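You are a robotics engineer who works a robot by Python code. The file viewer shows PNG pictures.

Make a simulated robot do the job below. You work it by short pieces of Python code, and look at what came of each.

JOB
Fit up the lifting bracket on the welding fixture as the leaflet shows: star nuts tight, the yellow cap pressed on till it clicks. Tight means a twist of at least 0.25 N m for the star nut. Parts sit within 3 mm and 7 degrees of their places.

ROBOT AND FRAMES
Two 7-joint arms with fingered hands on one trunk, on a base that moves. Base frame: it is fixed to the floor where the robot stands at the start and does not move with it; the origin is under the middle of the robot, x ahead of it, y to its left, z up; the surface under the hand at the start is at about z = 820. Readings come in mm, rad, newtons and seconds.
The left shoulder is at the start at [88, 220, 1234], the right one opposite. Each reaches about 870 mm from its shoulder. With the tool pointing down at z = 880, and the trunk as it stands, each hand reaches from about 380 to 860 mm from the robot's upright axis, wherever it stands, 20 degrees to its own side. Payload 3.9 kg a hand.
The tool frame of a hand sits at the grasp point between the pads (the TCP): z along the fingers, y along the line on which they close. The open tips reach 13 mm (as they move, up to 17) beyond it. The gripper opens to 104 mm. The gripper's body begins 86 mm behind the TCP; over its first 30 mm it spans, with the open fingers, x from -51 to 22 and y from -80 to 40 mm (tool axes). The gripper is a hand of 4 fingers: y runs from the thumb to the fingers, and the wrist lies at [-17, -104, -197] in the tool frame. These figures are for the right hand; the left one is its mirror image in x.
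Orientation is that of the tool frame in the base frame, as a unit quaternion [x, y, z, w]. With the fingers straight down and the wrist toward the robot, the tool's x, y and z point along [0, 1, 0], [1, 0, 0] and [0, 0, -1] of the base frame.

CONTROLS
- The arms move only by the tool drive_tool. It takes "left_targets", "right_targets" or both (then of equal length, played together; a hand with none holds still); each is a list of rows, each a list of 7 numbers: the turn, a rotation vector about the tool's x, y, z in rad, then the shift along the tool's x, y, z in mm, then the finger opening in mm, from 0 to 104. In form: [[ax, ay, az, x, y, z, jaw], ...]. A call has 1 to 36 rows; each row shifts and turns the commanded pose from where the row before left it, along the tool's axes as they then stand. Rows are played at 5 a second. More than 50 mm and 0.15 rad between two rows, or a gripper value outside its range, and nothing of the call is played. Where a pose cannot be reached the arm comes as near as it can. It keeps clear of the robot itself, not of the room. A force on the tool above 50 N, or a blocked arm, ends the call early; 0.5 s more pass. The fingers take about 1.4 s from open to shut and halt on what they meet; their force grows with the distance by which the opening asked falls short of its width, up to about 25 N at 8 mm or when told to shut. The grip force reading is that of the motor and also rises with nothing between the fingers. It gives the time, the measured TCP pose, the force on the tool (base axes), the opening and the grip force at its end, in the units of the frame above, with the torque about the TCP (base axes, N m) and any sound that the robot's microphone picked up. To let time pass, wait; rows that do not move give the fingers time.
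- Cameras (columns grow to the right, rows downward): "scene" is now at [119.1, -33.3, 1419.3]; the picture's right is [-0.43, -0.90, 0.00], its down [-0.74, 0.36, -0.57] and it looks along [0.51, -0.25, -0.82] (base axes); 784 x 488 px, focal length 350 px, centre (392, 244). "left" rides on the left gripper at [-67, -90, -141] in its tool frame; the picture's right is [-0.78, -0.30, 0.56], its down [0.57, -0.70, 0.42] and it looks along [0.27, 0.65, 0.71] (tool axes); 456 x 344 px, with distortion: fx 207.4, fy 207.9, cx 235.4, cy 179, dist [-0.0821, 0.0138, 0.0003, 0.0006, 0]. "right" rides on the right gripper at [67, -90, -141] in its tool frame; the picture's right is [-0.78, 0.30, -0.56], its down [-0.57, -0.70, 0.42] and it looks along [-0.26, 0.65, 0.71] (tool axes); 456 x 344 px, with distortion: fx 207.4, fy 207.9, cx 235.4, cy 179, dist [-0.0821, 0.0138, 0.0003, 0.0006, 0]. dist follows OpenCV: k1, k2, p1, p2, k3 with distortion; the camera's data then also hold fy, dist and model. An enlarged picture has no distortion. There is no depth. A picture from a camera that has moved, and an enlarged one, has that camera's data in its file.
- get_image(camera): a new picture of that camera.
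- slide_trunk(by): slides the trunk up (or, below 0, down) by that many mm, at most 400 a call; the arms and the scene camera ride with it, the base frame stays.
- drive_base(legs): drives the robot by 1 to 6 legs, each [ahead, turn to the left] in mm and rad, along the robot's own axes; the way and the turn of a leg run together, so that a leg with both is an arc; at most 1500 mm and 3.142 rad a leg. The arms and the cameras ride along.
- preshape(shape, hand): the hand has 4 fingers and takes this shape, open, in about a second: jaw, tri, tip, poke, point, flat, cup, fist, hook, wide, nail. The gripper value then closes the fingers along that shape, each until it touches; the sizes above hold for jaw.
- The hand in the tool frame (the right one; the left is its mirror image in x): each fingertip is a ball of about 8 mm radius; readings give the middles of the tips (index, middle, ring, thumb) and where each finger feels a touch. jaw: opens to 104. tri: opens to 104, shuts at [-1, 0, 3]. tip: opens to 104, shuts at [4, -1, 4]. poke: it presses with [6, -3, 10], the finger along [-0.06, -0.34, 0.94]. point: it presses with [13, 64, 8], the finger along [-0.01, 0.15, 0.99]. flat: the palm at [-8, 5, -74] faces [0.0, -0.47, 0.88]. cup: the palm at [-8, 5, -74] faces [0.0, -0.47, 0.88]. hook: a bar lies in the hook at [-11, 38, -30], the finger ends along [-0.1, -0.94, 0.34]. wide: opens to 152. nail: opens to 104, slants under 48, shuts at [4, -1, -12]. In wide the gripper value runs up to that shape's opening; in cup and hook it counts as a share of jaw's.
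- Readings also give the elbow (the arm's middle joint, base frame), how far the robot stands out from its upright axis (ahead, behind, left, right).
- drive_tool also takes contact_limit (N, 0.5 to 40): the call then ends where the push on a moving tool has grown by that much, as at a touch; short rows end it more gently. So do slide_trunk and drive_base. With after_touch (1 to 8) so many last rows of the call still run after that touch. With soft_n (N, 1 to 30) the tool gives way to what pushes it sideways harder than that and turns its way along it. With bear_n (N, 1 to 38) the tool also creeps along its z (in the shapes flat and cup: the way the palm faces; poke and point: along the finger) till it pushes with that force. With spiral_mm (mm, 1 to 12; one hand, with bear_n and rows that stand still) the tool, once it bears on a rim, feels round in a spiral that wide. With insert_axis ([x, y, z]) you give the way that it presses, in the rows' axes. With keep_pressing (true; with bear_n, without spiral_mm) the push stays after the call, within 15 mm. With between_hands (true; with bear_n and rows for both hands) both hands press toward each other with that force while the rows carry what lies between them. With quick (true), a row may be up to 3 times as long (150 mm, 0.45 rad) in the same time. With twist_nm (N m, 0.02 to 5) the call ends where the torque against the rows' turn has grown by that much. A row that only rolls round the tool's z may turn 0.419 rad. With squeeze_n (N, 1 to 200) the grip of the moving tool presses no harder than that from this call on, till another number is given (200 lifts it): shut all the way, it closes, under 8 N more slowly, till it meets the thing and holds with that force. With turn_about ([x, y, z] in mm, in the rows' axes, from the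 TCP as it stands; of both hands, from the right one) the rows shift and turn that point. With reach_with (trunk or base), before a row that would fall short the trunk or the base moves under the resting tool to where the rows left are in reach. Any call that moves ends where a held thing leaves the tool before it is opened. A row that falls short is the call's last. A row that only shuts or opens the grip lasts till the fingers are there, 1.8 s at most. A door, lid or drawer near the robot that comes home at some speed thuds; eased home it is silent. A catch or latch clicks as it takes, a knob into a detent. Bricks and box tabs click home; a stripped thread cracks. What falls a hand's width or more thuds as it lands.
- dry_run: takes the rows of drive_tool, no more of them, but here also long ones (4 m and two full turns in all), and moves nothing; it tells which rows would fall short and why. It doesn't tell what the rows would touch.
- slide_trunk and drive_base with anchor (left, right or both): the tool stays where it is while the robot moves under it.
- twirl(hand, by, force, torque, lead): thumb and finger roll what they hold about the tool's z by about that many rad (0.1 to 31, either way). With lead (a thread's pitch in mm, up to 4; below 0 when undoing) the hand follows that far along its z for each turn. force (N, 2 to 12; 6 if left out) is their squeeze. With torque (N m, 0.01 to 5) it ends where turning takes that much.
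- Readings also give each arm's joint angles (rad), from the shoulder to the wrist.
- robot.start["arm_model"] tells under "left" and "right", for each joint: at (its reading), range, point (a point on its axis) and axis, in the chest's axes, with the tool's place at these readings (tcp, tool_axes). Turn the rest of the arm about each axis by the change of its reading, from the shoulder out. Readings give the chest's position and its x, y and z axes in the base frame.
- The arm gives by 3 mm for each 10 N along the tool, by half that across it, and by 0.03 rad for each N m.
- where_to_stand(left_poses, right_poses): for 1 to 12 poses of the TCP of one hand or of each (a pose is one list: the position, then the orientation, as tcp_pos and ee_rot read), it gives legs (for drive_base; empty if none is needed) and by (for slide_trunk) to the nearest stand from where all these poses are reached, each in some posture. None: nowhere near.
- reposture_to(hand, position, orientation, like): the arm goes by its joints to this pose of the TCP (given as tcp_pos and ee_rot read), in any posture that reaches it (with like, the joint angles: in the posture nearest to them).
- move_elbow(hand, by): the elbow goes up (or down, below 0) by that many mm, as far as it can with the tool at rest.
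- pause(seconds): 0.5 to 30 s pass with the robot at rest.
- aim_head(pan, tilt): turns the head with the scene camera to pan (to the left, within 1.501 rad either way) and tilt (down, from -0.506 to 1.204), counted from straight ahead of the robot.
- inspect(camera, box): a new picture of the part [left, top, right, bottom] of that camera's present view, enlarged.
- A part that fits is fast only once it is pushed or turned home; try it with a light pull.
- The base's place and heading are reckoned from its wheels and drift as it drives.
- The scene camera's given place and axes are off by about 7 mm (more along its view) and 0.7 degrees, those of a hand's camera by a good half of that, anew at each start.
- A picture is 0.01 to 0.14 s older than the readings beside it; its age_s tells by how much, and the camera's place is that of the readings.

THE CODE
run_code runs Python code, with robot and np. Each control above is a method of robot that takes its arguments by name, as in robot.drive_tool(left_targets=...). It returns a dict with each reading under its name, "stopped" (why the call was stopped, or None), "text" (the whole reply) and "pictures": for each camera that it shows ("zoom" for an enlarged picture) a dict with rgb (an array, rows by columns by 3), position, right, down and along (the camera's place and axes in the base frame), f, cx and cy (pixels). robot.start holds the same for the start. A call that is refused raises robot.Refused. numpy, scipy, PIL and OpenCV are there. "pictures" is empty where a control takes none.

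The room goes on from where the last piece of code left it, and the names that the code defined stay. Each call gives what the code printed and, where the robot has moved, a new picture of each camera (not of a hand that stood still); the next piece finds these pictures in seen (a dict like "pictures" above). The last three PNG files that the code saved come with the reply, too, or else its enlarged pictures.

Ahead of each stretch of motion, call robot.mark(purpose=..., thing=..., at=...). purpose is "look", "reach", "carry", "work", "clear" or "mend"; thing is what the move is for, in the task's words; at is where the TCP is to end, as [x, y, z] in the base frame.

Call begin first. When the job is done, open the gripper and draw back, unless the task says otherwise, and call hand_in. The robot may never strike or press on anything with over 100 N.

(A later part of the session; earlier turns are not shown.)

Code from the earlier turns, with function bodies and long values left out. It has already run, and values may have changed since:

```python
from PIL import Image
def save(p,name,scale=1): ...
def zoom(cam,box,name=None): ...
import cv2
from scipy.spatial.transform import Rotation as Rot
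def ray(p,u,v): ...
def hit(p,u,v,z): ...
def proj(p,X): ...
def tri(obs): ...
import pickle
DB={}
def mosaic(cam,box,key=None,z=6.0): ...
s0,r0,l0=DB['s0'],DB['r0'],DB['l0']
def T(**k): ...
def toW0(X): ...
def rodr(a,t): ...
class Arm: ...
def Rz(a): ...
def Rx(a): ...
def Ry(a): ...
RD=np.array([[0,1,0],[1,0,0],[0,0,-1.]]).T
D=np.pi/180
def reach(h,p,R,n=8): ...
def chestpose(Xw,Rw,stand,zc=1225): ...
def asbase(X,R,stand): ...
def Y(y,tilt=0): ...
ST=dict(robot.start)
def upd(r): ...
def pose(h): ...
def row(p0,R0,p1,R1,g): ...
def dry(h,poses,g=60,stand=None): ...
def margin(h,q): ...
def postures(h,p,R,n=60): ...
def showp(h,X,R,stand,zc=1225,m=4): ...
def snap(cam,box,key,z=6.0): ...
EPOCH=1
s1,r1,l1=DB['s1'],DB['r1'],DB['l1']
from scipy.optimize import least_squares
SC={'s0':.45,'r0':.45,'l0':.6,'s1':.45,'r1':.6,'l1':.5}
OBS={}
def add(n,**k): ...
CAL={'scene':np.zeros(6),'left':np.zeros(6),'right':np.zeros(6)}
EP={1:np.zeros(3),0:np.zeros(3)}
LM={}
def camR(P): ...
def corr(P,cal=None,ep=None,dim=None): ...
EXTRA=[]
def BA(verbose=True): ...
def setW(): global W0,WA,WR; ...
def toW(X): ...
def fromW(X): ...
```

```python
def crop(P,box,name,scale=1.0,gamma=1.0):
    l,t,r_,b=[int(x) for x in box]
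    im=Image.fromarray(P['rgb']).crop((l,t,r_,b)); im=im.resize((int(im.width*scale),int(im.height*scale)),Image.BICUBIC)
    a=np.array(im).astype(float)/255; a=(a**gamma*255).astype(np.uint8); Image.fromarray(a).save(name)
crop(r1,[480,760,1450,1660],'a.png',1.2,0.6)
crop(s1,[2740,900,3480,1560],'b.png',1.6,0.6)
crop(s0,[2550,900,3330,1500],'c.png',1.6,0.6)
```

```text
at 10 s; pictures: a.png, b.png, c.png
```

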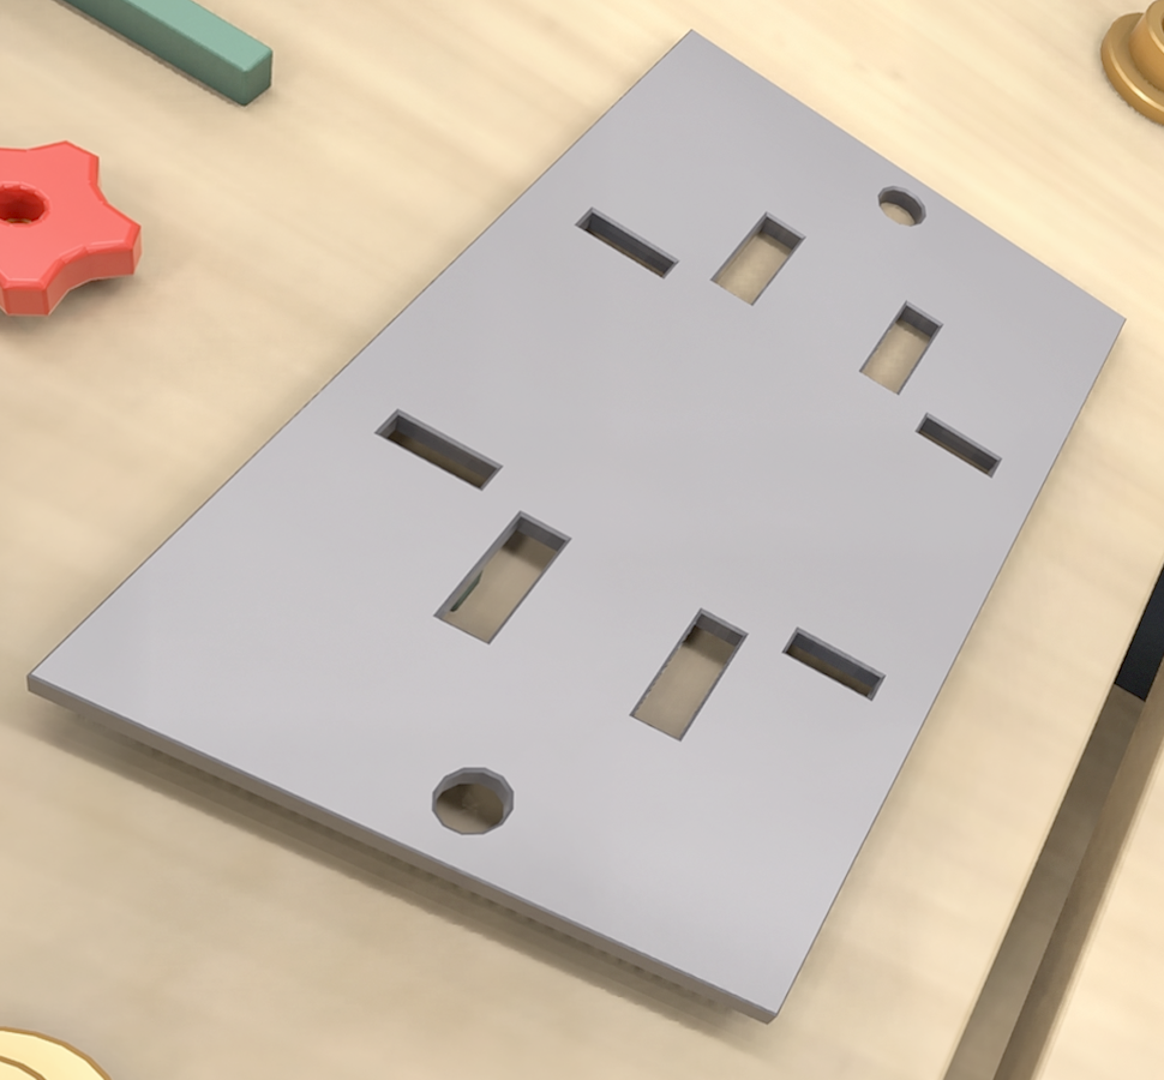

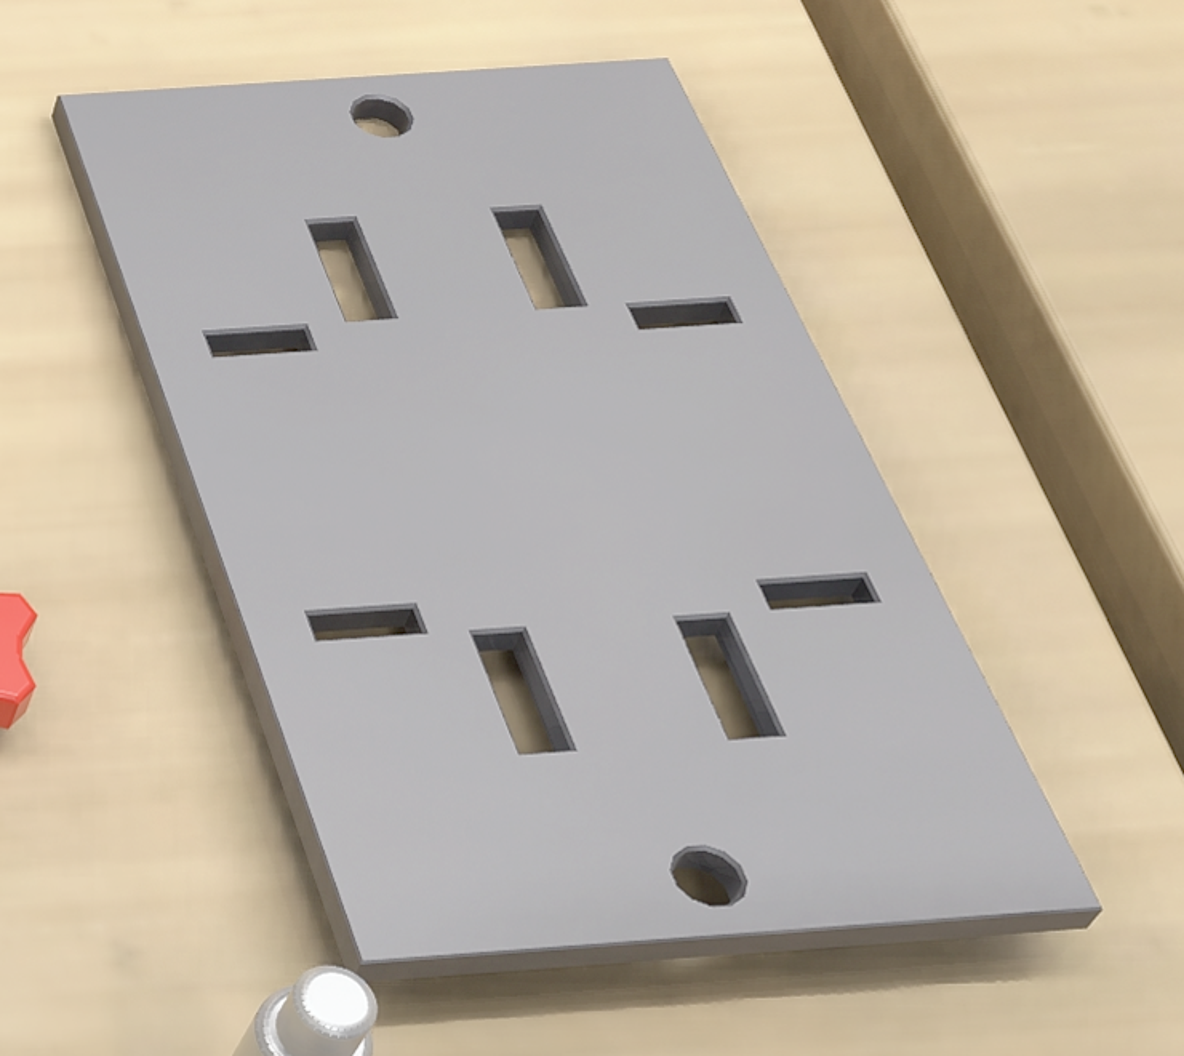

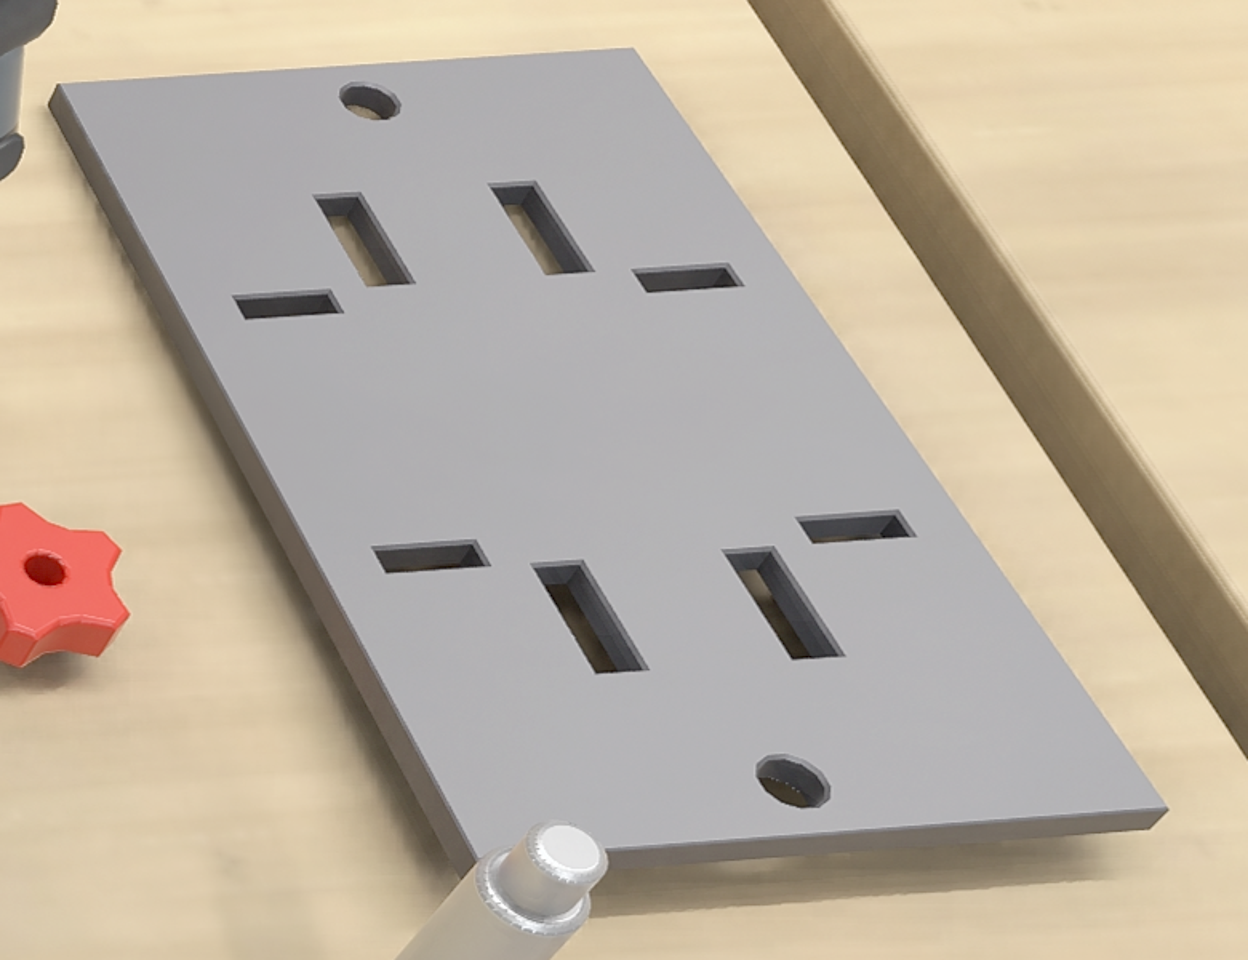

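```python
from scipy.ndimage import map_coordinates, gaussian_filter1d
def edges(Q,X,Tn,search=5,avg=2,sig=1.0):
    """X,Tn: Nx3 world points and tangents. returns measured px, normals, strength"""
    a=proj(Q,X); b=proj(Q,X+0.1*Tn); t=b-a; t/=np.linalg.norm(t,axis=1)[:,None]+1e-12; n=np.c_[-t[:,1],t[:,0]]
    ss=np.arange(-search-3,search+3.01,0.25); ts=np.arange(-avg,avg+1)
    G=a[:,None,None,:]+ss[None,:,None,None]*n[:,None,None,:]+ts[None,None,:,None]*t[:,None,None,:]-0.5
    pr=np.stack([map_coordinates(Q['rgb'][...,c],[G[...,1],G[...,0]],order=1,output=np.float32,mode='nearest').mean(2) for c in range(3)],-1)
    pr=np.sqrt(pr+10)*16
    g=np.linalg.norm(gaussian_filter1d(pr,sig*4,axis=1,order=1),axis=2)*4
    w=g*np.exp(-0.5*(ss/(search*1.0))**2)*(np.abs(ss)<=search)
    pk=np.zeros_like(g,bool); pk[:,1:-1]=(g[:,1:-1]>=g[:,2:])&(g[:,1:-1]>=g[:,:-2])
    k=(w*pk).argmax(1); s=g[np.arange(len(k)),k]*pk[np.arange(len(k)),k]
    H,W=Q['rgb'].shape[:2]; s=s*((a[:,0]>5)&(a[:,0]<W-5)&(a[:,1]>5)&(a[:,1]<H-5))
    return a+ss[k][:,None]*n,n,s
def robline(p,s):
    ok=s>max(1.0,0.3*np.median(s)); p=p[ok]
    vx,vy,x,y=cv2.fitLine(p.astype(np.float32),cv2.DIST_WELSCH,0.7,0.001,0.001).ravel()
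    n=np.array([-vy,vx]); return n,n@[x,y]
def shifted(Q,n,im):
    Q=dict(Q); d=OBS[(n,im)][:2]-proj(Q,LM[n]); Q['cx']+=d[0]; Q['cy']+=d[1]; return Q
def refcorner(Q,X,d1,d2,L=35):
    out=[]
    for d in(d1,d2):
        d=np.array(d,float); d/=np.linalg.norm(d); t=np.linspace(2,L,40)[:,None]
        p,n,s=edges(Q,X+t*d,np.tile(d,(40,1)),4); out.append(robline(p,s))
    return np.linalg.solve([out[0][0],out[1][0]],[out[0][1],out[1][1]])
def circ(c,r,nrm=(0,0,1),N=60):
    nrm=np.array(nrm,float); nrm/=np.linalg.norm(nrm); e1=np.cross(nrm,[1,0,0] if abs(nrm[0])<.9 else [0,1,0]); e1/=np.linalg.norm(e1); e2=np.cross(nrm,e1)
    a=np.linspace(0,2*np.pi,N,endpoint=False)[:,None]
    return c+r*(np.cos(a)*e1+np.sin(a)*e2),-np.sin(a)*e1+np.cos(a)*e2,e1,e2
def refcircle(Q,c,r,nrm=(0,0,1),search=(4,2.5)):
    c=np.array(c,float)
    for se in search:
        X,Tn,e1,e2=circ(c,r,nrm); p,n,s=edges(Q,X,Tn,se,avg=1); ok=s>1.0
        f=lambda x:(((proj(Q,circ(c+x[0]*e1+x[1]*e2,x[2],nrm)[0])-p)*n).sum(1))[ok]
        so=least_squares(f,[0,0,r],loss='cauchy',f_scale=0.5); c=c+so.x[0]*e1+so.x[1]*e2; r=so.x[2]
    return proj(Q,c),r,np.median(np.abs(so.fun))
CORN={'fix_br':('fix_bl','fix_fr'),'fix_bl':('fix_br','fix_fl'),'fix_fr':('fix_br','fix_fl'),'fix_fl':('fix_fr','fix_bl'),
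'pl_bl':('pl_br','pl_fl'),'pl_br':('pl_bl','pl_fr'),'pl_fr':('pl_br','pl_fl'),'pl_fl':('pl_fr','pl_bl'),
'leafTL':('leafTR','leafBL'),'leafTR':('leafTL','leafBR'),'leafBL':('leafTL','leafBR'),'leafBR':('leafTR','leafBL')}
CIRC={'farhole':7,'nearhole':7,'pl_hf':7,'pl_hn':7,'clamp1':5.2,'clamp2':5.2,'nut1':4.5,'nut2':4.5,'bush1':11,'bush2':11,'scr_br':5,'scr_fr':5,'scr_fl':5,'scr_bl':5,'cap':14.5,'dowelL':4.3,'dowelR':4.3,'studL':3,'studR':3}
def sheet(keys,name,half=22,sc=4,cols=9,gamma=0.7):
    W=2*half*sc; rows=(len(keys)+cols-1)//cols; out=np.zeros((rows*W,cols*W,3),np.uint8)
    for i,(n,im) in enumerate(keys):
        u,v=OBS[(n,im)][:2]
        M=np.array([[sc,0,W/2-sc*(u-0.5)-0.5],[0,sc,W/2-sc*(v-0.5)-0.5]]); t=cv2.warpAffine(DB[im]['rgb'],M,(W,W),flags=cv2.INTER_CUBIC)
        t=((t/255.)**gamma*255).astype(np.uint8)
        cv2.drawMarker(t,(W//2,W//2),(255,0,255),cv2.MARKER_CROSS,14,1); cv2.putText(t,n+' '+im,(2,12),0,0.42,(0,255,255),1)
        out[(i//cols)*W:(i//cols+1)*W,(i%cols)*W:(i%cols+1)*W]=t
    Image.fromarray(out).save(name)
def refine(n,im,Q=None):
    Q=shifted(corr(DB[im]),n,im) if Q is None else Q
    if n in CORN: return refcorner(Q,LM[n],LM[CORN[n][0]]-LM[n],LM[CORN[n][1]]-LM[n]),0,0
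    return refcircle(Q,LM[n],CIRC[n])
OBS0={k:v.copy() for k,v in OBS.items()}
for (n,im) in list(OBS):
    try:
        p,r_,e=refine(n,im); d=p-OBS[(n,im)][:2]
        if n in CIRC: print(n,im,d,'r %.2f e %.2f'%(r_,e),end=' | ')
        if np.linalg.norm(d)<5: OBS[(n,im)]=np.r_[p,0.7]
    except Exception as ex: print(n,im,ex)
ks=sorted(OBS); sheet(ks[:54],'a.png'); sheet(ks[54:],'b.png')
```

```text
farhole s0 [0.64 0.06] r 6.40 e 0.02 | farhole r0 [0.63 2.42] r 6.43 e 0.13 | farhole s1 [1.47 2.55] r 6.43 e 0.15 | farhole l1 [1.35 2.97] r 6.49 e 0.18 | nearhole s0 [-1.08  0.57] r 6.37 e 0.22 | nearhole s1 [1.75 0.59] r 7.04 e 0.41 | studL s0 [-1.47 -0.62] r 2.94 e 0.14 | studL r0 [ 3.2 -2.5] r 3.01 e 0.10 | studL s1 [-1.81 -0.36] r 2.96 e 0.11 | studR s0 [ 0.33 -1.19] r 3.93 e 0.30 | studR r0 [ 1.92 -0.93] r 3.02 e 0.08 | studR s1 [0.26 0.82] r 2.95 e 0.03 | studR l1 [0.93 4.55] r 3.04 e 0.07 | scr_br s0 [-0.92 -2.91] r 4.75 e 0.17 | scr_br r0 [1.1 0.2] r 4.85 e 0.18 | scr_br l0 [ 0.41 -1.04] r 4.80 e 0.08 | scr_br s1 [-1.11 -1.99] r 4.76 e 0.16 | scr_br l1 [-0.    2.87] r 4.76 e 0.11 | scr_fr s0 [-0.13 -1.16] r 4.73 e 0.20 | scr_fr l0 [1.   1.93] r 4.85 e 0.25 | scr_fr s1 [-1.32 -0.22] r 4.80 e 0.22 | scr_fl s0 [-1.67 -1.02] r 4.82 e 0.13 | scr_fl l0 [-0.46  1.2 ] r 4.87 e 0.05 | scr_fl s1 [-2.51  1.69] r 4.85 e 0.16 | scr_bl s0 [ 0.32 -1.3 ] r 4.83 e 0.18 | scr_bl l0 [0.   0.72] r 4.83 e 0.23 | scr_bl s1 [-0.57  1.21] r 4.84 e 0.16 | dowelL s0 [ 1.05 -3.82] r 4.48 e 0.19 | dowelL l0 [ 1.38 -0.12] r 4.61 e 0.24 | dowelL s1 [ 2.42 -1.13] r 4.45 e 0.54 | dowelR s0 [ 1.12 -2.02] r 4.46 e 0.14 | dowelR l0 [3.45 1.23] r 4.61 e 0.20 | dowelR s1 [-0.98  1.33] r 4.40 e 0.26 | cap s0 [0.72 0.03] r 15.31 e 0.85 | cap r0 [5.84 0.42] r 15.16 e 0.68 | cap s1 [ 1.45 -1.84] r 14.79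 e 0.34 | cap r1 [ 2.04 -3.04] r 14.70 e 0.31 | cap l1 [-2.26 -0.89] r 14.48 e 0.04 | clamp1 s0 [0.61 0.62] r 4.65 e 0.02 | clamp1 r0 [-0.6   1.38] r 4.69 e 0.06 | clamp1 s1 [2.25 3.25] r 4.65 e 0.10 | clamp1 r1 [1.09 1.01] r 4.60 e 0.14 | clamp1 l1 [-2.27 -1.57] r 5.35 e 0.62 | clamp2 s1 [0.37 2.54] r 4.54 e 0.13 | clamp2 r1 [0.57 2.42] r 4.46 e 0.15 | clamp2 l1 [-0.68  3.12] r 4.44 e 0.14 | nut1 s0 [ 0.12 -3.7 ] r 4.47 e 0.12 | nut1 r0 [2.2 2.1] r 4.88 e 0.59 | nut1 s1 [1.38 2.63] r 4.49 e 0.18 | nut1 r1 [-0.08  1.21] r 4.45 e 0.22 | nut2 s0 [0.64 2.02] r 4.41 e 0.11 | nut2 s1 [-0.21  0.68] r 4.45 e 0.03 | nut2 r1 [0.21 0.07] r 4.41 e 0.20 | nut2 l1 [0.11 1.33] r 4.47 e 0.26 | pl_hf s0 [1.19 0.56] r 7.14 e 0.28 | pl_hf r0 [-0.17  1.93] r 6.74 e 0.50 | pl_hf s1 [0.87 1.11] r 7.15 e 0.27 | pl_hf r1 [ 1.85 -0.04] r 7.18 e 0.24 | pl_hn s0 [ 1.44 -0.73] r 7.19 e 0.36 | pl_hn s1 [1.12 0.13] r 6.76 e 0.35 | pl_hn r1 [1.21 0.68] r 7.27 e 0.26 | bush2 s0 [2.6  2.83] r 10.14 e 0.16 | bush2 r0 [0.42 0.89] r 12.25 e 0.55 | bush2 s1 [2.07 1.72] r 10.45 e 0.81 | bush2 r1 [-2.76  0.78] r 11.72 e 0.77 | bush2 l1 [ 0.6  -1.11] r 11.10 e 0.40 | bush1 s0 [2.34 2.4 ] r 10.33 e 0.11 | bush1 s1 [2.52 3.75] r 10.85 e 0.55 | bush1 r1 [-0.54 -0.11] r 10.84 e 0.43 | leafBL l1 OpenCV(4.12.0) /io/opencv/modules/imgproc/src/linefit.cpp:50: error: (-215:Assertion failed) count > 0 in function 'fitLine2D_wods'
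at 10 s; pictures: a.png, b.png
```

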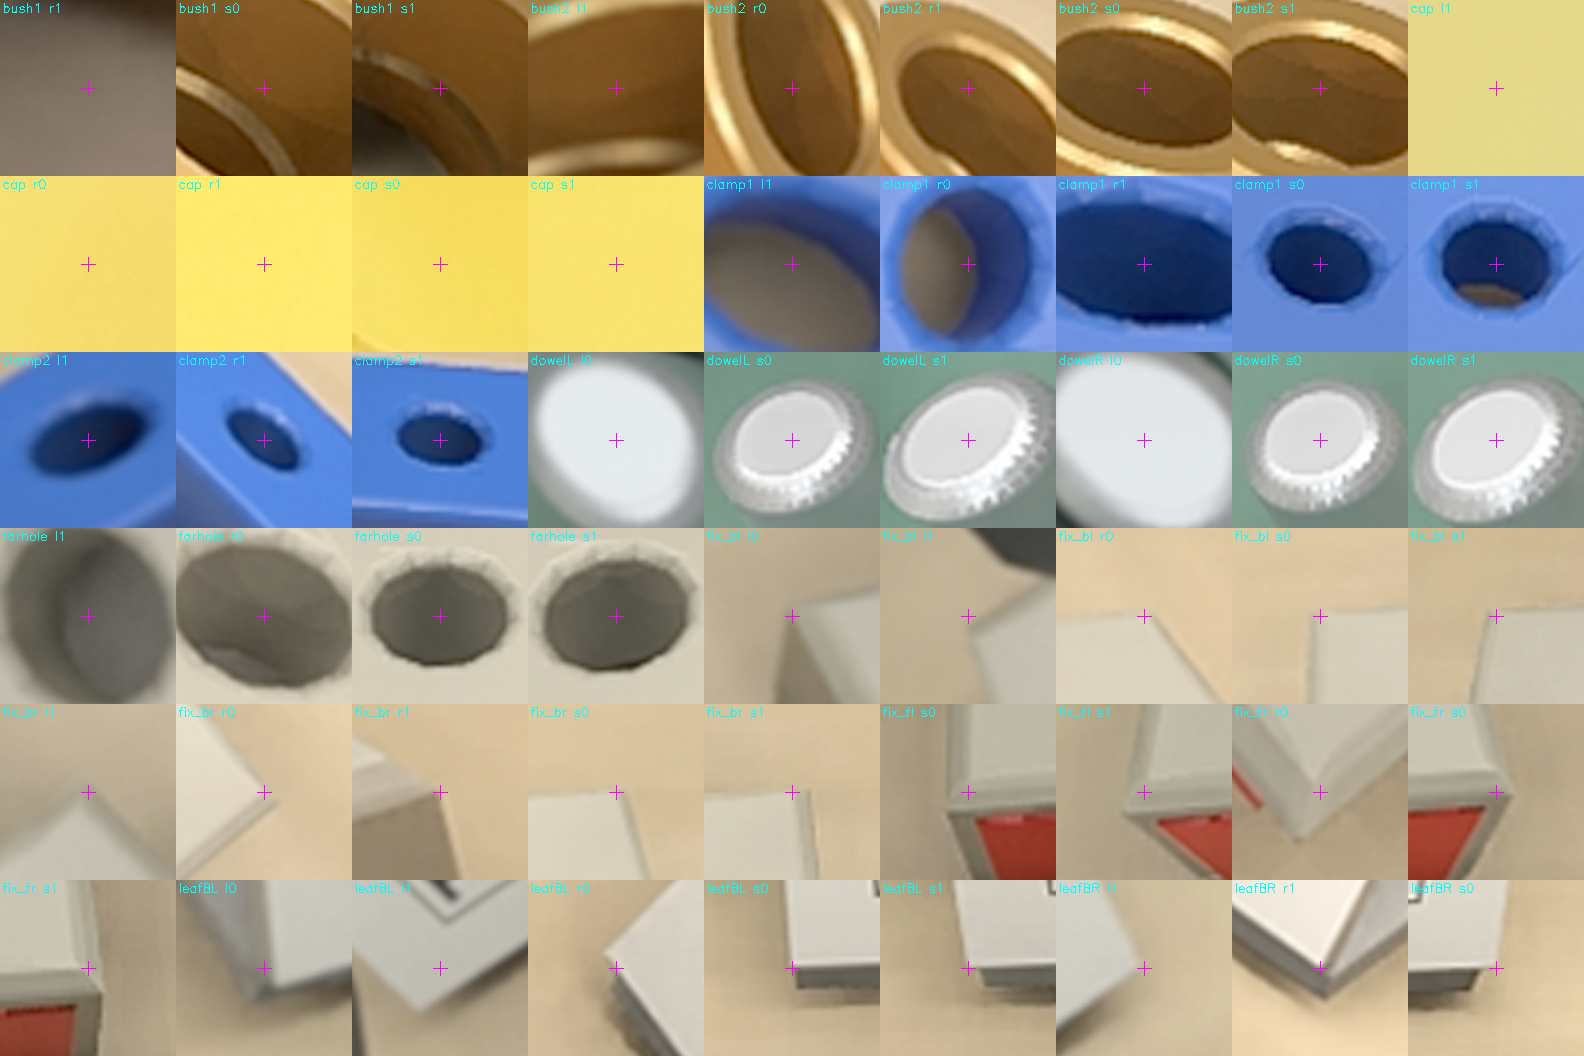

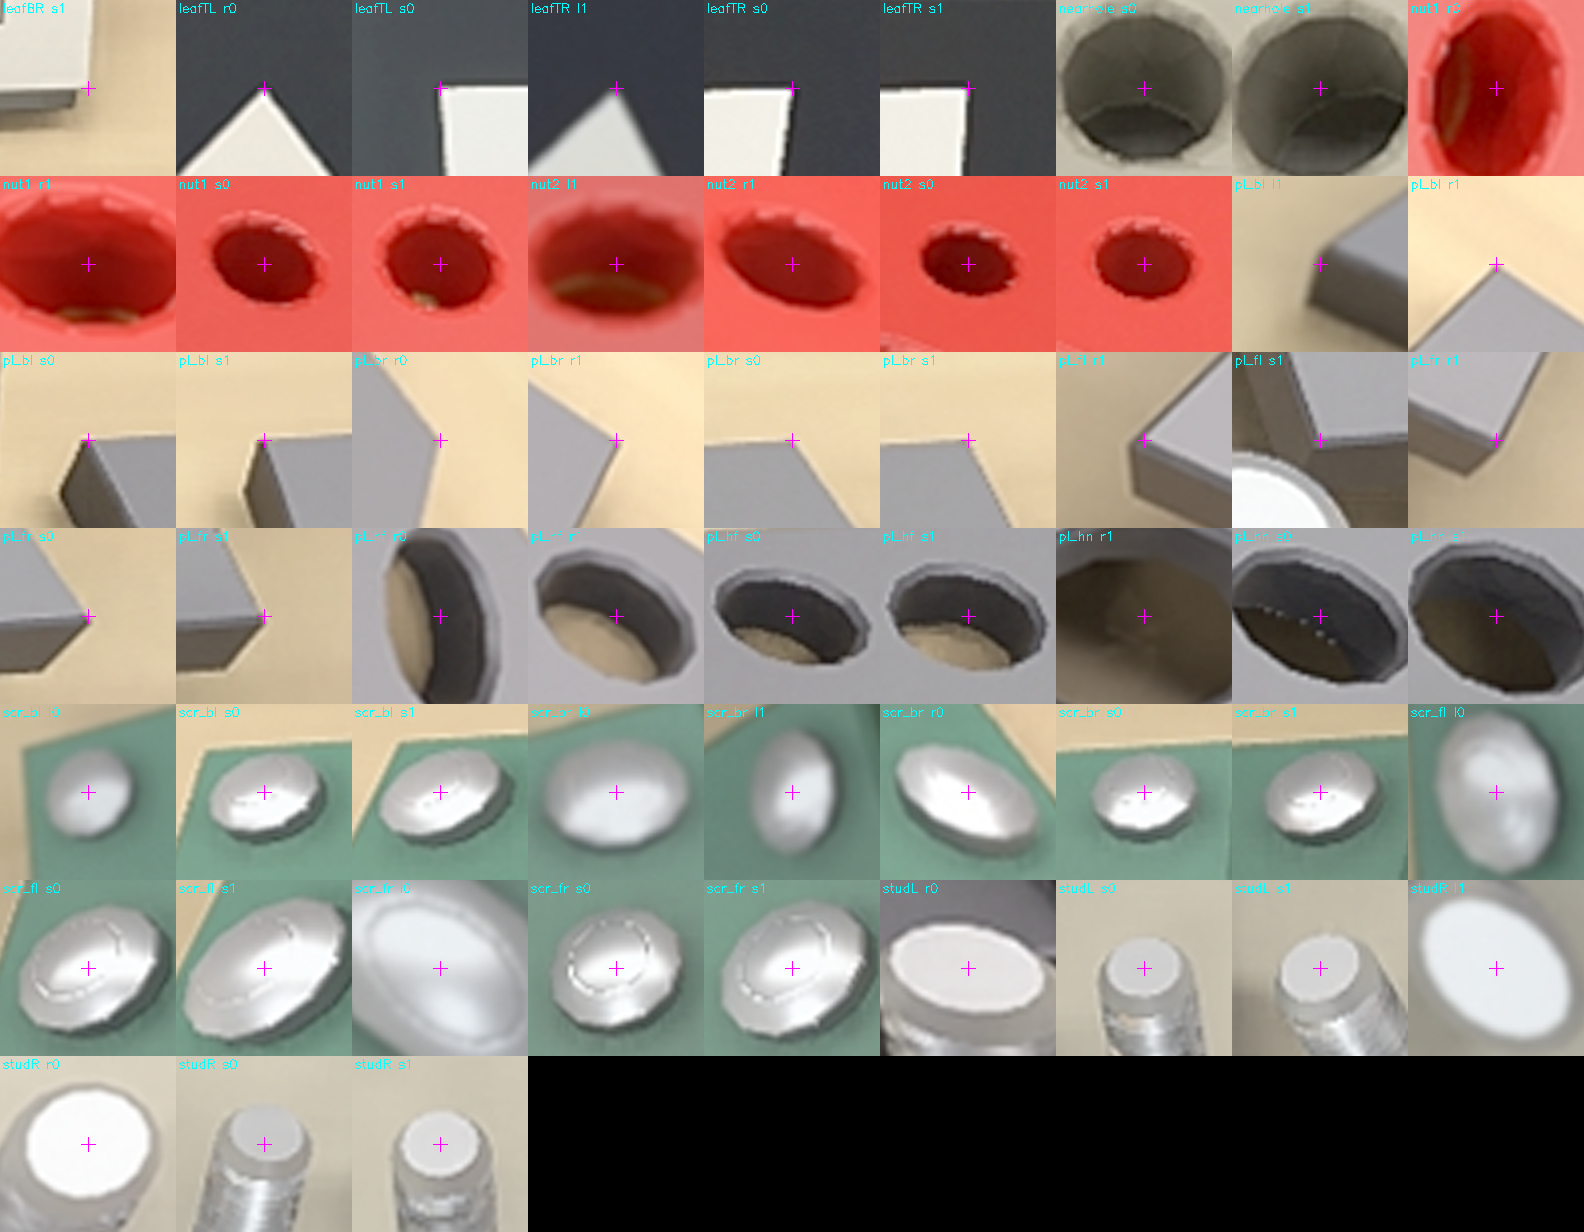

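```python
def nudge(n,im,dx,dy,sig=0.8): OBS[(n,im)]=np.r_[OBS[(n,im)][:2]+np.array([dx,dy])/4,sig]
for k in OBS:
    if k[0].startswith(('fix_','cap','bush')): OBS[k][2]=2.5
nudge('leafBL','l0',8,18); nudge('leafBL','l1',-20,42); nudge('leafBL','r0',-12,-14); nudge('leafBL','s0',2,-2); nudge('leafBL','s1',2,0)
nudge('studR','s0',2,-10); nudge('pl_bl','l1',8,-16); nudge('dowelL','s1',0,-4);nudge('fix_bl','l1',2,16,2.5); nudge('nearhole','s1',0,0,1.2);nudge('clamp1','l1',0,0,2)
EXTRA[:]=[lambda L:(L['farhole'][2]-L['nearhole'][2])/0.1,lambda L:(L['studL'][2]-L['studR'][2])/0.1,
 lambda L:(np.array([L[k][2] for k in('scr_bl','scr_fl','scr_fr')])-L['scr_br'][2])/0.15,
 lambda L:(np.array([L[k][2] for k in('fix_bl','fix_fl','fix_fr')])-L['fix_br'][2])/0.3,
 lambda L:(L['dowelL'][2]-L['dowelR'][2])/0.1,lambda L:(L['nut1'][2]-L['nut2'][2])/0.1,
 lambda L:(L['farhole']+L['nearhole']-L['studL']-L['studR'])[:2]/0.3]
BA(False); setW()
def ortho(Q,o,e1,e2,w,h,res):
    a,b=np.meshgrid((np.arange(w)+.5)*res,(np.arange(h)+.5)*res)
    X=o+a.reshape(-1,1)*e1+b.reshape(-1,1)*e2
    uv=(proj(Q,X)-0.5).astype(np.float32).reshape(h,w,2)
    return cv2.remap(Q['rgb'],uv[...,0],uv[...,1],cv2.INTER_CUBIC)
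def leafframe():
    o=LM['leafTL']; e1=LM['leafTR']-o; e1/=np.linalg.norm(e1); e2=LM['leafBL']-o; e2-=e1*(e1@e2); e2/=np.linalg.norm(e2); return o,e1,e2
o,e1,e2=leafframe(); res=0.4
LEAFREF=cv2.cvtColor(ortho(corr(s0),o,e1,e2,1050,750,res),cv2.COLOR_RGB2GRAY); LEAFFR=(o,e1,e2)
LEAFPT=[(x,y) for x in(110,290,470,650,800,940) for y in(90,230,420,640) if not(x>700 and y>250)]
def trackleaf(im,Q=None,sig=0.6,srch=14):
    Q=corr(DB[im]) if Q is None else Q; o,e1,e2=leafframe()
    g=cv2.cvtColor(ortho(Q,o,e1,e2,1050,750,0.4),cv2.COLOR_RGB2GRAY); cnt=0
    for i,(x,y) in enumerate(LEAFPT):
        t=cv2.GaussianBlur(LEAFREF,(0,0),1.5)[y-50:y+50,x-50:x+50]; w=cv2.GaussianBlur(g,(0,0),1.5)[y-50-srch:y+50+srch,x-50-srch:x+50+srch]
        m=cv2.matchTemplate(w,t,cv2.TM_CCOEFF_NORMED); _,mx,_,(a,b)=cv2.minMaxLoc(m)
        if mx<0.93 or min(a,b)<1 or max(a,b)>2*srch-1: continue
        da=0.5*(m[b,a-1]-m[b,a+1])/(m[b,a-1]-2*m[b,a]+m[b,a+1]); db=0.5*(m[b-1,a]-m[b+1,a])/(m[b-1,a]-2*m[b,a]+m[b+1,a])
        OBS[('lf%d'%i,im)]=np.r_[proj(Q,o+(x+a+da-srch)*0.4*e1+(y+b+db-srch)*0.4*e2),sig]; cnt+=1
    return cnt
print([trackleaf(im) for im in SC])
for n in {n for n,im in OBS}:
    ks=[k for k in OBS if k[0]==n]
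    if len(ks)<2 or all(DB[k[1]]['cam']=='scene' for k in ks) and n.startswith('lf'):
        for k in ks: del OBS[k]
pr=BA(); setW(); print(W0,WA)
for n in LM:
    if not n.startswith('lf'): print(n,toW(LM[n]))
```

```text
[20, 13, 0, 16, 1, 15]
scene [-3.99  1.89 -4.08 -3.89 -2.73  3.33] +- [1.26 1.57 2.2  1.32 1.73 2.19]
left [ 0.26 -0.99  1.41 -3.11  7.23 -0.87] +- [1.72 1.66 2.66 1.97 1.82 1.98]
right [-1.02 -1.51 -0.22  1.2  -0.86  2.78] +- [1.74 1.61 2.76 1.75 1.73 1.93]
{0: array([-1.41, -0.94,  5.  ])}
l0 8 rms 0.39 worst fix_bl 0.7 [ 0.17 -0.01  0.1  -0.08  0.35  0.04]
l1 29 rms 1.10 worst clamp1 3.9 [-0.16 -0.   -0.09 -0.1  -0.01 -0.09]
r0 28 rms 2.03 worst cap 8.3 [-0.13 -0.03 -0.12  0.19 -0.2  -0.18]
r1 16 rms 1.17 worst bush2 2.9 [ 0.11  0.01  0.12 -0.12  0.14  0.34]
s0 49 rms 0.63 worst bush2 2.4 [ 0.01 -0.07  0.04 -0.05 -0.07 -0.25]
s1 46 rms 0.96 worst fix_fr 3.4 [-0.03  0.08 -0.04 -0.03  0.01  0.32]
sd farhole [3.01 1.64 3.8 ]
[ 479.42 -227.7     0.  ] -0.36420370323955753
bush1 [-133.32 -413.35  843.66]
bush2 [ 299.77 -489.65  846.61]
cap [ 121.75 -209.33  835.96]
clamp1 [  37.98 -226.64  830.91]
clamp2 [ 383.26 -428.3   831.02]
dowelL [-60.04 313.46 861.36]
dowelR [-60.04 253.69 861.35]
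farhole [107.45  -0.   839.05]
fix_bl [138.94 159.03 837.87]
fix_br [ 139.64 -158.6   837.81]
fix_fl [-137.84  157.93  837.82]
fix_fr [-138.15 -158.36  837.83]
leafBL [229.05  93.01 825.59]
leafBR [ 215.68 -324.96  825.56]
leafTL [ 377.92   88.47 1084.69]
leafTR [ 364.86 -329.87 1084.53]
nearhole [-107.45   -0.    839.05]
nut1 [  23.17 -310.02  839.46]
nut2 [ 162.95 -281.24  839.47]
pl_bl [ 182.56 -372.56  828.17]
pl_br [ 182.78 -521.04  828.26]
pl_fl [ -59.05 -373.58  840.06]
pl_fr [ -58.69 -521.9   840.12]
pl_hf [ 169.74 -447.1   828.45]
pl_hn [ -45.24 -447.58  839.33]
scr_bl [165.01 464.28 838.23]
scr_br [165.13 213.12 838.22]
scr_fl [-125.95  463.91  838.22]
scr_fr [-125.81  212.91  838.2 ]
studL [ -0.06 104.6  873.78]
studR [   0.02 -104.55  873.77]
at 10 s; pictures: none, as the robot has not moved
```

```python
def brief(r,hs=('left','right')):
    print('t',r.get('time'),'stopped:',r.get('stopped'))
    for h in hs:
        if h+'_tcp_pos' not in r: continue
        p,R=poseW(h); 
        print(h,'W',p,'yaw/tilt',ypr(R),'F',np.array(r[h+'_force'])@EWR(),'T',np.array(r[h+'_ft_torque'])@EWR(),'gap',r[h+'_finger_gap'],'grip',r[h+'_grip_force'])
        print('   tips',r[h+'_fingertips'],'q',r[h+'_joint angles'])
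    known=('time','left_tcp','right_tcp','left_ee','right_ee','left_force','right_force','left_ft','right_ft','left_finger_gap','right_finger_gap','left_grip','right_grip','left_shape','right_shape','left_fingertips','right_fingertips','left_joint','right_joint','left_elbow','right_elbow','trunk travel','robot x','stands out','chest','head pan')
    for l in r['text'].split('\n'):
        if not l.startswith(known): print('   >>',l)
def EWR(ep=None): return Rz(EP[EPOCH if ep is None else ep][2]/1000).T@WR     # W axes in the present base frame
def b2W(p,ep=None): e=EP[EPOCH if ep is None else ep]; return toW(Rz(e[2]/1000)@np.array(p,float)+[e[0],e[1],0])
def W2b(p): e=EP[EPOCH]; return Rz(e[2]/1000).T@(fromW(p)-[e[0],e[1],0])
def poseW(h,st=None,ep=None):
    st=ST if st is None else st
    return b2W(st[h+'_tcp_pos'],ep),EWR(ep).T@Rot.from_quat(st[h+'_ee_rot']).as_matrix()
def ypr(R):
    a=Rot.from_matrix(RD.T@R).as_euler('ZYX',degrees=True); return np.array([-a[0],a[1],a[2]])
def Y(y,tilt=0,pitch=0): return Rz(y*D)@RD@Ry(tilt*D)@Rx(pitch*D)
def camW(P):
    Q=corr(P); Q['position']=toW(Q['position'])
    for k in('right','down','along'): Q[k]=Q[k]@WR
    return Q
def mark(purpose,thing,at): robot.mark(purpose=purpose,thing=thing,at=[float(round(x,1)) for x in W2b(at)])
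mark('reach','dowel',(-60,254,852))
r=upd(robot.preshape(shape='tri',hand='left')); brief(r)
```

```text
t 10.6 stopped: None
left W [ 124.18  -48.99 1136.  ] yaw/tilt [-4.3  -0.06 -0.1 ] F [ 0.42 -0.27  0.  ] T [ 0.03 -0.01  0.01] gap 103.9 grip 0.0
   tips [[-12.2, 59.2, 2.5], [11.5, 60.7, 4.2], [29.6, -7.7, -48.5], [-0.4, -59.7, 0.6]] q [1.026, 0.84, -0.677, 2.016, 0.838, -1.717, 1.065]
right W [ -73.44 -548.54 1037.7 ] yaw/tilt [-4.3  -0.06 -0.1 ] F [-0.77  0.35 -0.1 ] T [ 0.   -0.03 -0.02] gap 103.9 grip 0.1
   tips [[12.0, 59.6, 3.2], [-10.8, 60.2, 4.4], [-34.5, 60.7, -1.2], [0.0, -60.5, 1.0]] q [0.175, 2.559, -0.862, 2.316, 0.232, 0.07, 1.958]
at 11 s; pictures: scene
```

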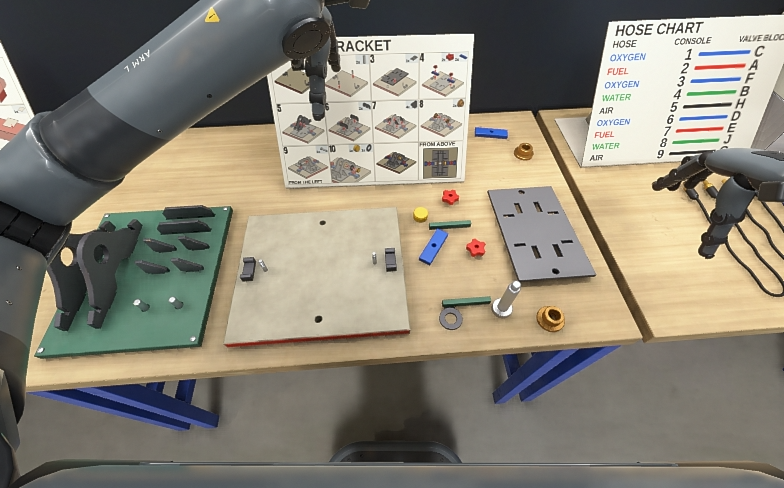

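```python
from scipy.spatial.transform import Slerp
GAP={'left':104.,'right':104.}
def plan(h,wps,vmax=42,wmax=0.125,start=None,n=None,blend=0.45,minrows=2):
    """wps: list of (p,R,g) in W; None keeps the value. returns list of poses (one a row)"""
    p,R=poseW(h) if start is None else start
    Ps=[np.array(p,float)];Rs=[R];Gs=[GAP[h]]
    for w in wps:
        w=list(w)+[None]*(3-len(w))
        Ps.append(Ps[-1] if w[0] is None else np.array(w[0],float)); Rs.append(Rs[-1] if w[1] is None else w[1]); Gs.append(Gs[-1] if w[2] is None else float(w[2]))
    Ps=np.array(Ps); RR=Rot.from_matrix(Rs)
    c=np.array([max(np.linalg.norm(Ps[i+1]-Ps[i])/vmax,(RR[i].inv()*RR[i+1]).magnitude()/wmax,abs(Gs[i+1]-Gs[i])/16,1e-3) for i in range(len(Ps)-1)])
    S=np.r_[0,np.cumsum(c)]; sl=Slerp(S,RR)
    def lin(s): s=np.clip(s,0,S[-1]); return np.array([np.interp(s,S,Ps[:,k]) for k in range(3)]),sl(s),np.interp(s,S,Gs)
    def at(s):
        for i in range(1,len(S)-1):
            b=min(blend*c[i-1],blend*c[i],1.5)
            if b>0 and abs(s-S[i])<b:
                t=(s-S[i]+b)/(2*b); A=lin(S[i]-b+t*b); B=lin(S[i]+t*b)
                return (1-t)*A[0]+t*B[0],(A[1]*Rot.from_rotvec(t*(A[1].inv()*B[1]).as_rotvec())).as_matrix(),(1-t)*A[2]+t*B[2]
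        a=lin(s); return a[0],a[1].as_matrix(),a[2]
    N=max(minrows,int(np.ceil(S[-1]+2))) if n is None else n
    if n is None and S[-1]<2: N=max(minrows,int(np.ceil(S[-1]*1.5)))
    v=np.minimum(1,np.minimum(np.arange(N)+1,N-np.arange(N))/3.0); s=np.cumsum(v)/v.sum()*S[-1]
    return [(p,R,GAP[h])]+[at(x) for x in s]
def torows(ps): return [row(a[0],a[1],b[0],b[1],float(np.clip(b[2],0,152))) for a,b in zip(ps[:-1],ps[1:])]
def check(h,rows):
    rr=rows
    if len(rr)>36:
        ps=[(np.zeros(3),np.eye(3),0)]
        for x in rows: p,R,_=ps[-1]; ps.append((p+R@np.array(x[3:6]),R@Rot.from_rotvec(x[:3]).as_matrix(),x[6]))
        k=int(np.ceil(len(rows)/35)); ps=ps[:-1:k]+[ps[-1]]; rr=torows(ps)
    t=robot.dry_run(**{h+'_targets':rr})['text']
    return t.startswith('every row is in reach'),t
LOG=[]
def run(h,rows,show=True,**kw):
    for i in range(0,len(rows),36):
        r=upd(robot.drive_tool(**{h+'_targets':rows[i:i+36]},**kw)); GAP[h]=rows[i:i+36][-1][6]
        LOG.append((h,kw,r['time'],r['stopped']))
        if r['stopped']: break
    if show: brief(r,(h,))
    return r
def go(h,wps,vmax=42,wmax=0.125,n=None,blend=0.45,show=True,still=0,force=False,**kw):
    rows=torows(plan(h,wps,vmax,wmax,n=n,blend=blend)); rows+=[[0]*6+[rows[-1][6]]]*still
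    ok,t=check(h,rows)
    if not ok and not force: raise RuntimeError('NOT MOVED: '+t)
    return run(h,rows,show,**kw)
mark('reach','dowel',(-60,254,852))
r=go('left',[((-60,254,960),Y(-30),44),((-60,254,895),None,None)])
```

```text
t 13.7 stopped: None
left W [-61.   255.42 896.8 ] yaw/tilt [-30.09  -0.07   0.15] F [-0.48  0.14 -0.5 ] T [-0.01 -0.01 -0.01] gap 43.7 grip 0.1
   tips [[-9.0, 29.3, 3.5], [10.9, 30.6, 4.5], [30.2, -7.1, -54.2], [0.3, -29.1, 2.5]] q [-0.625, 0.956, 0.332, 2.304, 1.162, -1.009, -0.232]
   >> left joints allow a turn about the tool's z of: [3.316, -1.92]
at 14 s; pictures: scene, left
```

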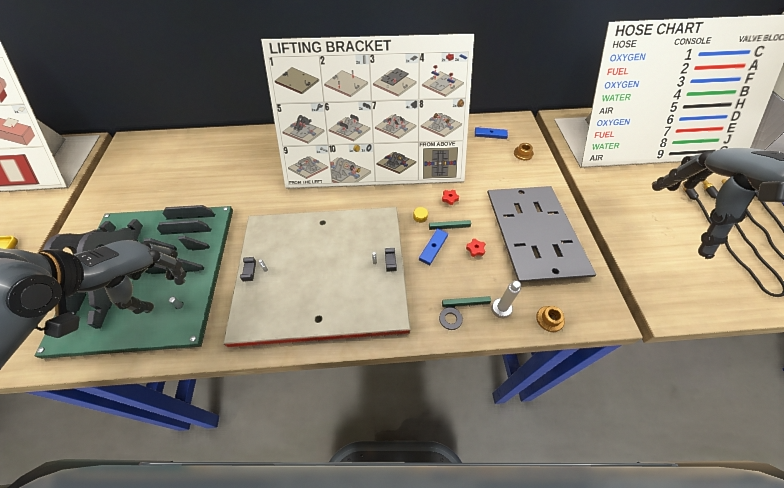

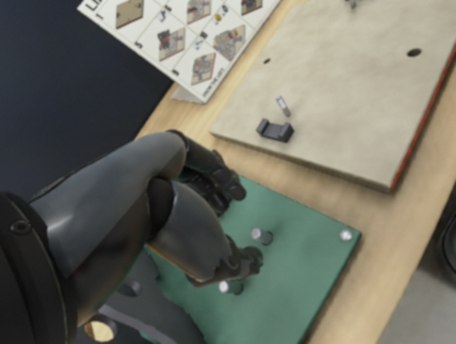

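```python
snap('left',[150,0,456,344],'l2'); snap('scene',[60,215,230,335],'s2')
def autoobs(im,names=None,leaf=True,tol=8,verbose=True):
    P=DB[im]; Q=corr(P); got=[]
    H,W=P['rgb'].shape[:2]
    for n in (names or [n for n in CIRC if n in LM]):
        if (LM[n]-Q['position'])@Q['along']<30: continue
        uv=proj(Q,LM[n])
        if not(15<uv[0]<W-15 and 15<uv[1]<H-15) or P['rgb'][int(uv[1]),int(uv[0])].sum()==0: continue
        try: p,r_,e=refcircle(Q,LM[n],CIRC[n],search=(tol,4,2.5))
        except Exception as ex: continue
        good=abs(r_-CIRC[n])<0.3 and e<0.6
        if verbose: print(n,p-uv,'r %.2f e %.2f'%(r_,e),good)
        if good: OBS[(n,im)]=np.r_[p,0.7]; got.append((n,im))
    if leaf: print('leaf',trackleaf(im))
    return got
CIRC.update(farhole=6.45,nearhole=6.45,clamp1=4.65,clamp2=4.5,nut1=4.47,nut2=4.45,scr_br=4.8,scr_fr=4.8,scr_fl=4.8,scr_bl=4.8,dowelL=4.5,dowelR=4.5,pl_hf=7.15,pl_hn=7.15)
g=autoobs('l2'); sheet(g,'c.png',half=30,sc=3)
save(DB['l2'],'a.png',0.55); save(DB['s2'],'b.png',1)
```

```text
farhole [4.31 2.98] r 6.13 e 0.33 False
nearhole [6.11 0.97] r 5.79 e 0.69 False
scr_br [-0.19  0.14] r 4.34 e 0.28 False
scr_fr [3.01 4.51] r 4.25 e 0.83 False
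dowelL [5.41 5.1 ] r 4.72 e 1.06 False
dowelR [0.83 4.07] r 4.81 e 1.42 False
studL [-76.11 -48.28] r 30.91 e 0.00 False
leaf 5
Traceback (most recent call last):
  File "code23", line 18, in <module>
    g=autoobs('l2'); sheet(g,'c.png',half=30,sc=3)
                     ~~~~~^^^^^^^^^^^^^^^^^^^^^^^^
  File "code19", line 51, in sheet
    Image.fromarray(out).save(name)
    ~~~~~~~~~~~~~~~~~~~~~~~~~^^^^^^
ValueError: cannot write empty image
at 14 s; pictures: none, as the robot has not moved
```

```python
def overlay(P,name,scale=0.5,box=None,pts=None,lines=None,gamma=0.8,grid=0,W=True,ret=False):
    Q=camW(P) if 'epoch' in P else P
    H,Wd=P['rgb'].shape[:2]; l,t,r_,b=box if box is not None else (0,0,Wd,H)
    w,h=int((r_-l)*scale),int((b-t)*scale)
    src=P['rgb'] if scale>=0.7 else cv2.GaussianBlur(P['rgb'],(0,0),0.35/scale)
    M=np.array([[scale,0,scale*(0.5-l)-0.5],[0,scale,scale*(0.5-t)-0.5]]); im=cv2.warpAffine(src,M,(w,h),flags=cv2.INTER_CUBIC)
    im=np.ascontiguousarray(((im/255.)**gamma*255).astype(np.uint8))
    tf=lambda X:(proj(Q,X)-[l,t])*scale-0.5
    for n,X in (pts or {}).items():
        if (np.array(X)-Q['position'])@Q['along']<10: continue
        u,v=tf(X); 
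        if abs(u)<1e4 and abs(v)<1e4:
            cv2.drawMarker(im,(int(round(u)),int(round(v))),(255,0,255),cv2.MARKER_CROSS,9,1); cv2.putText(im,str(n),(int(u)+6,int(v)-6),0,0.4,(0,255,255),1)
    for i,L in enumerate(lines or []):
        col=(0,255,0)
        if isinstance(L,tuple): L,col=L
        cv2.polylines(im,[np.round(tf(np.array(L,float))*16).astype(np.int32)],False,col,1,cv2.LINE_AA,4)
    if ret: return im
    Image.fromarray(im).save(name)
def lmW(): return {n:toW(X) for n,X in LM.items()}
overlay(DB['l2'],'a.png',0.6,pts=lmW()); save(DB['s2'],'b.png',1)
```

```text
at 14 s; pictures: a.png, b.png
```

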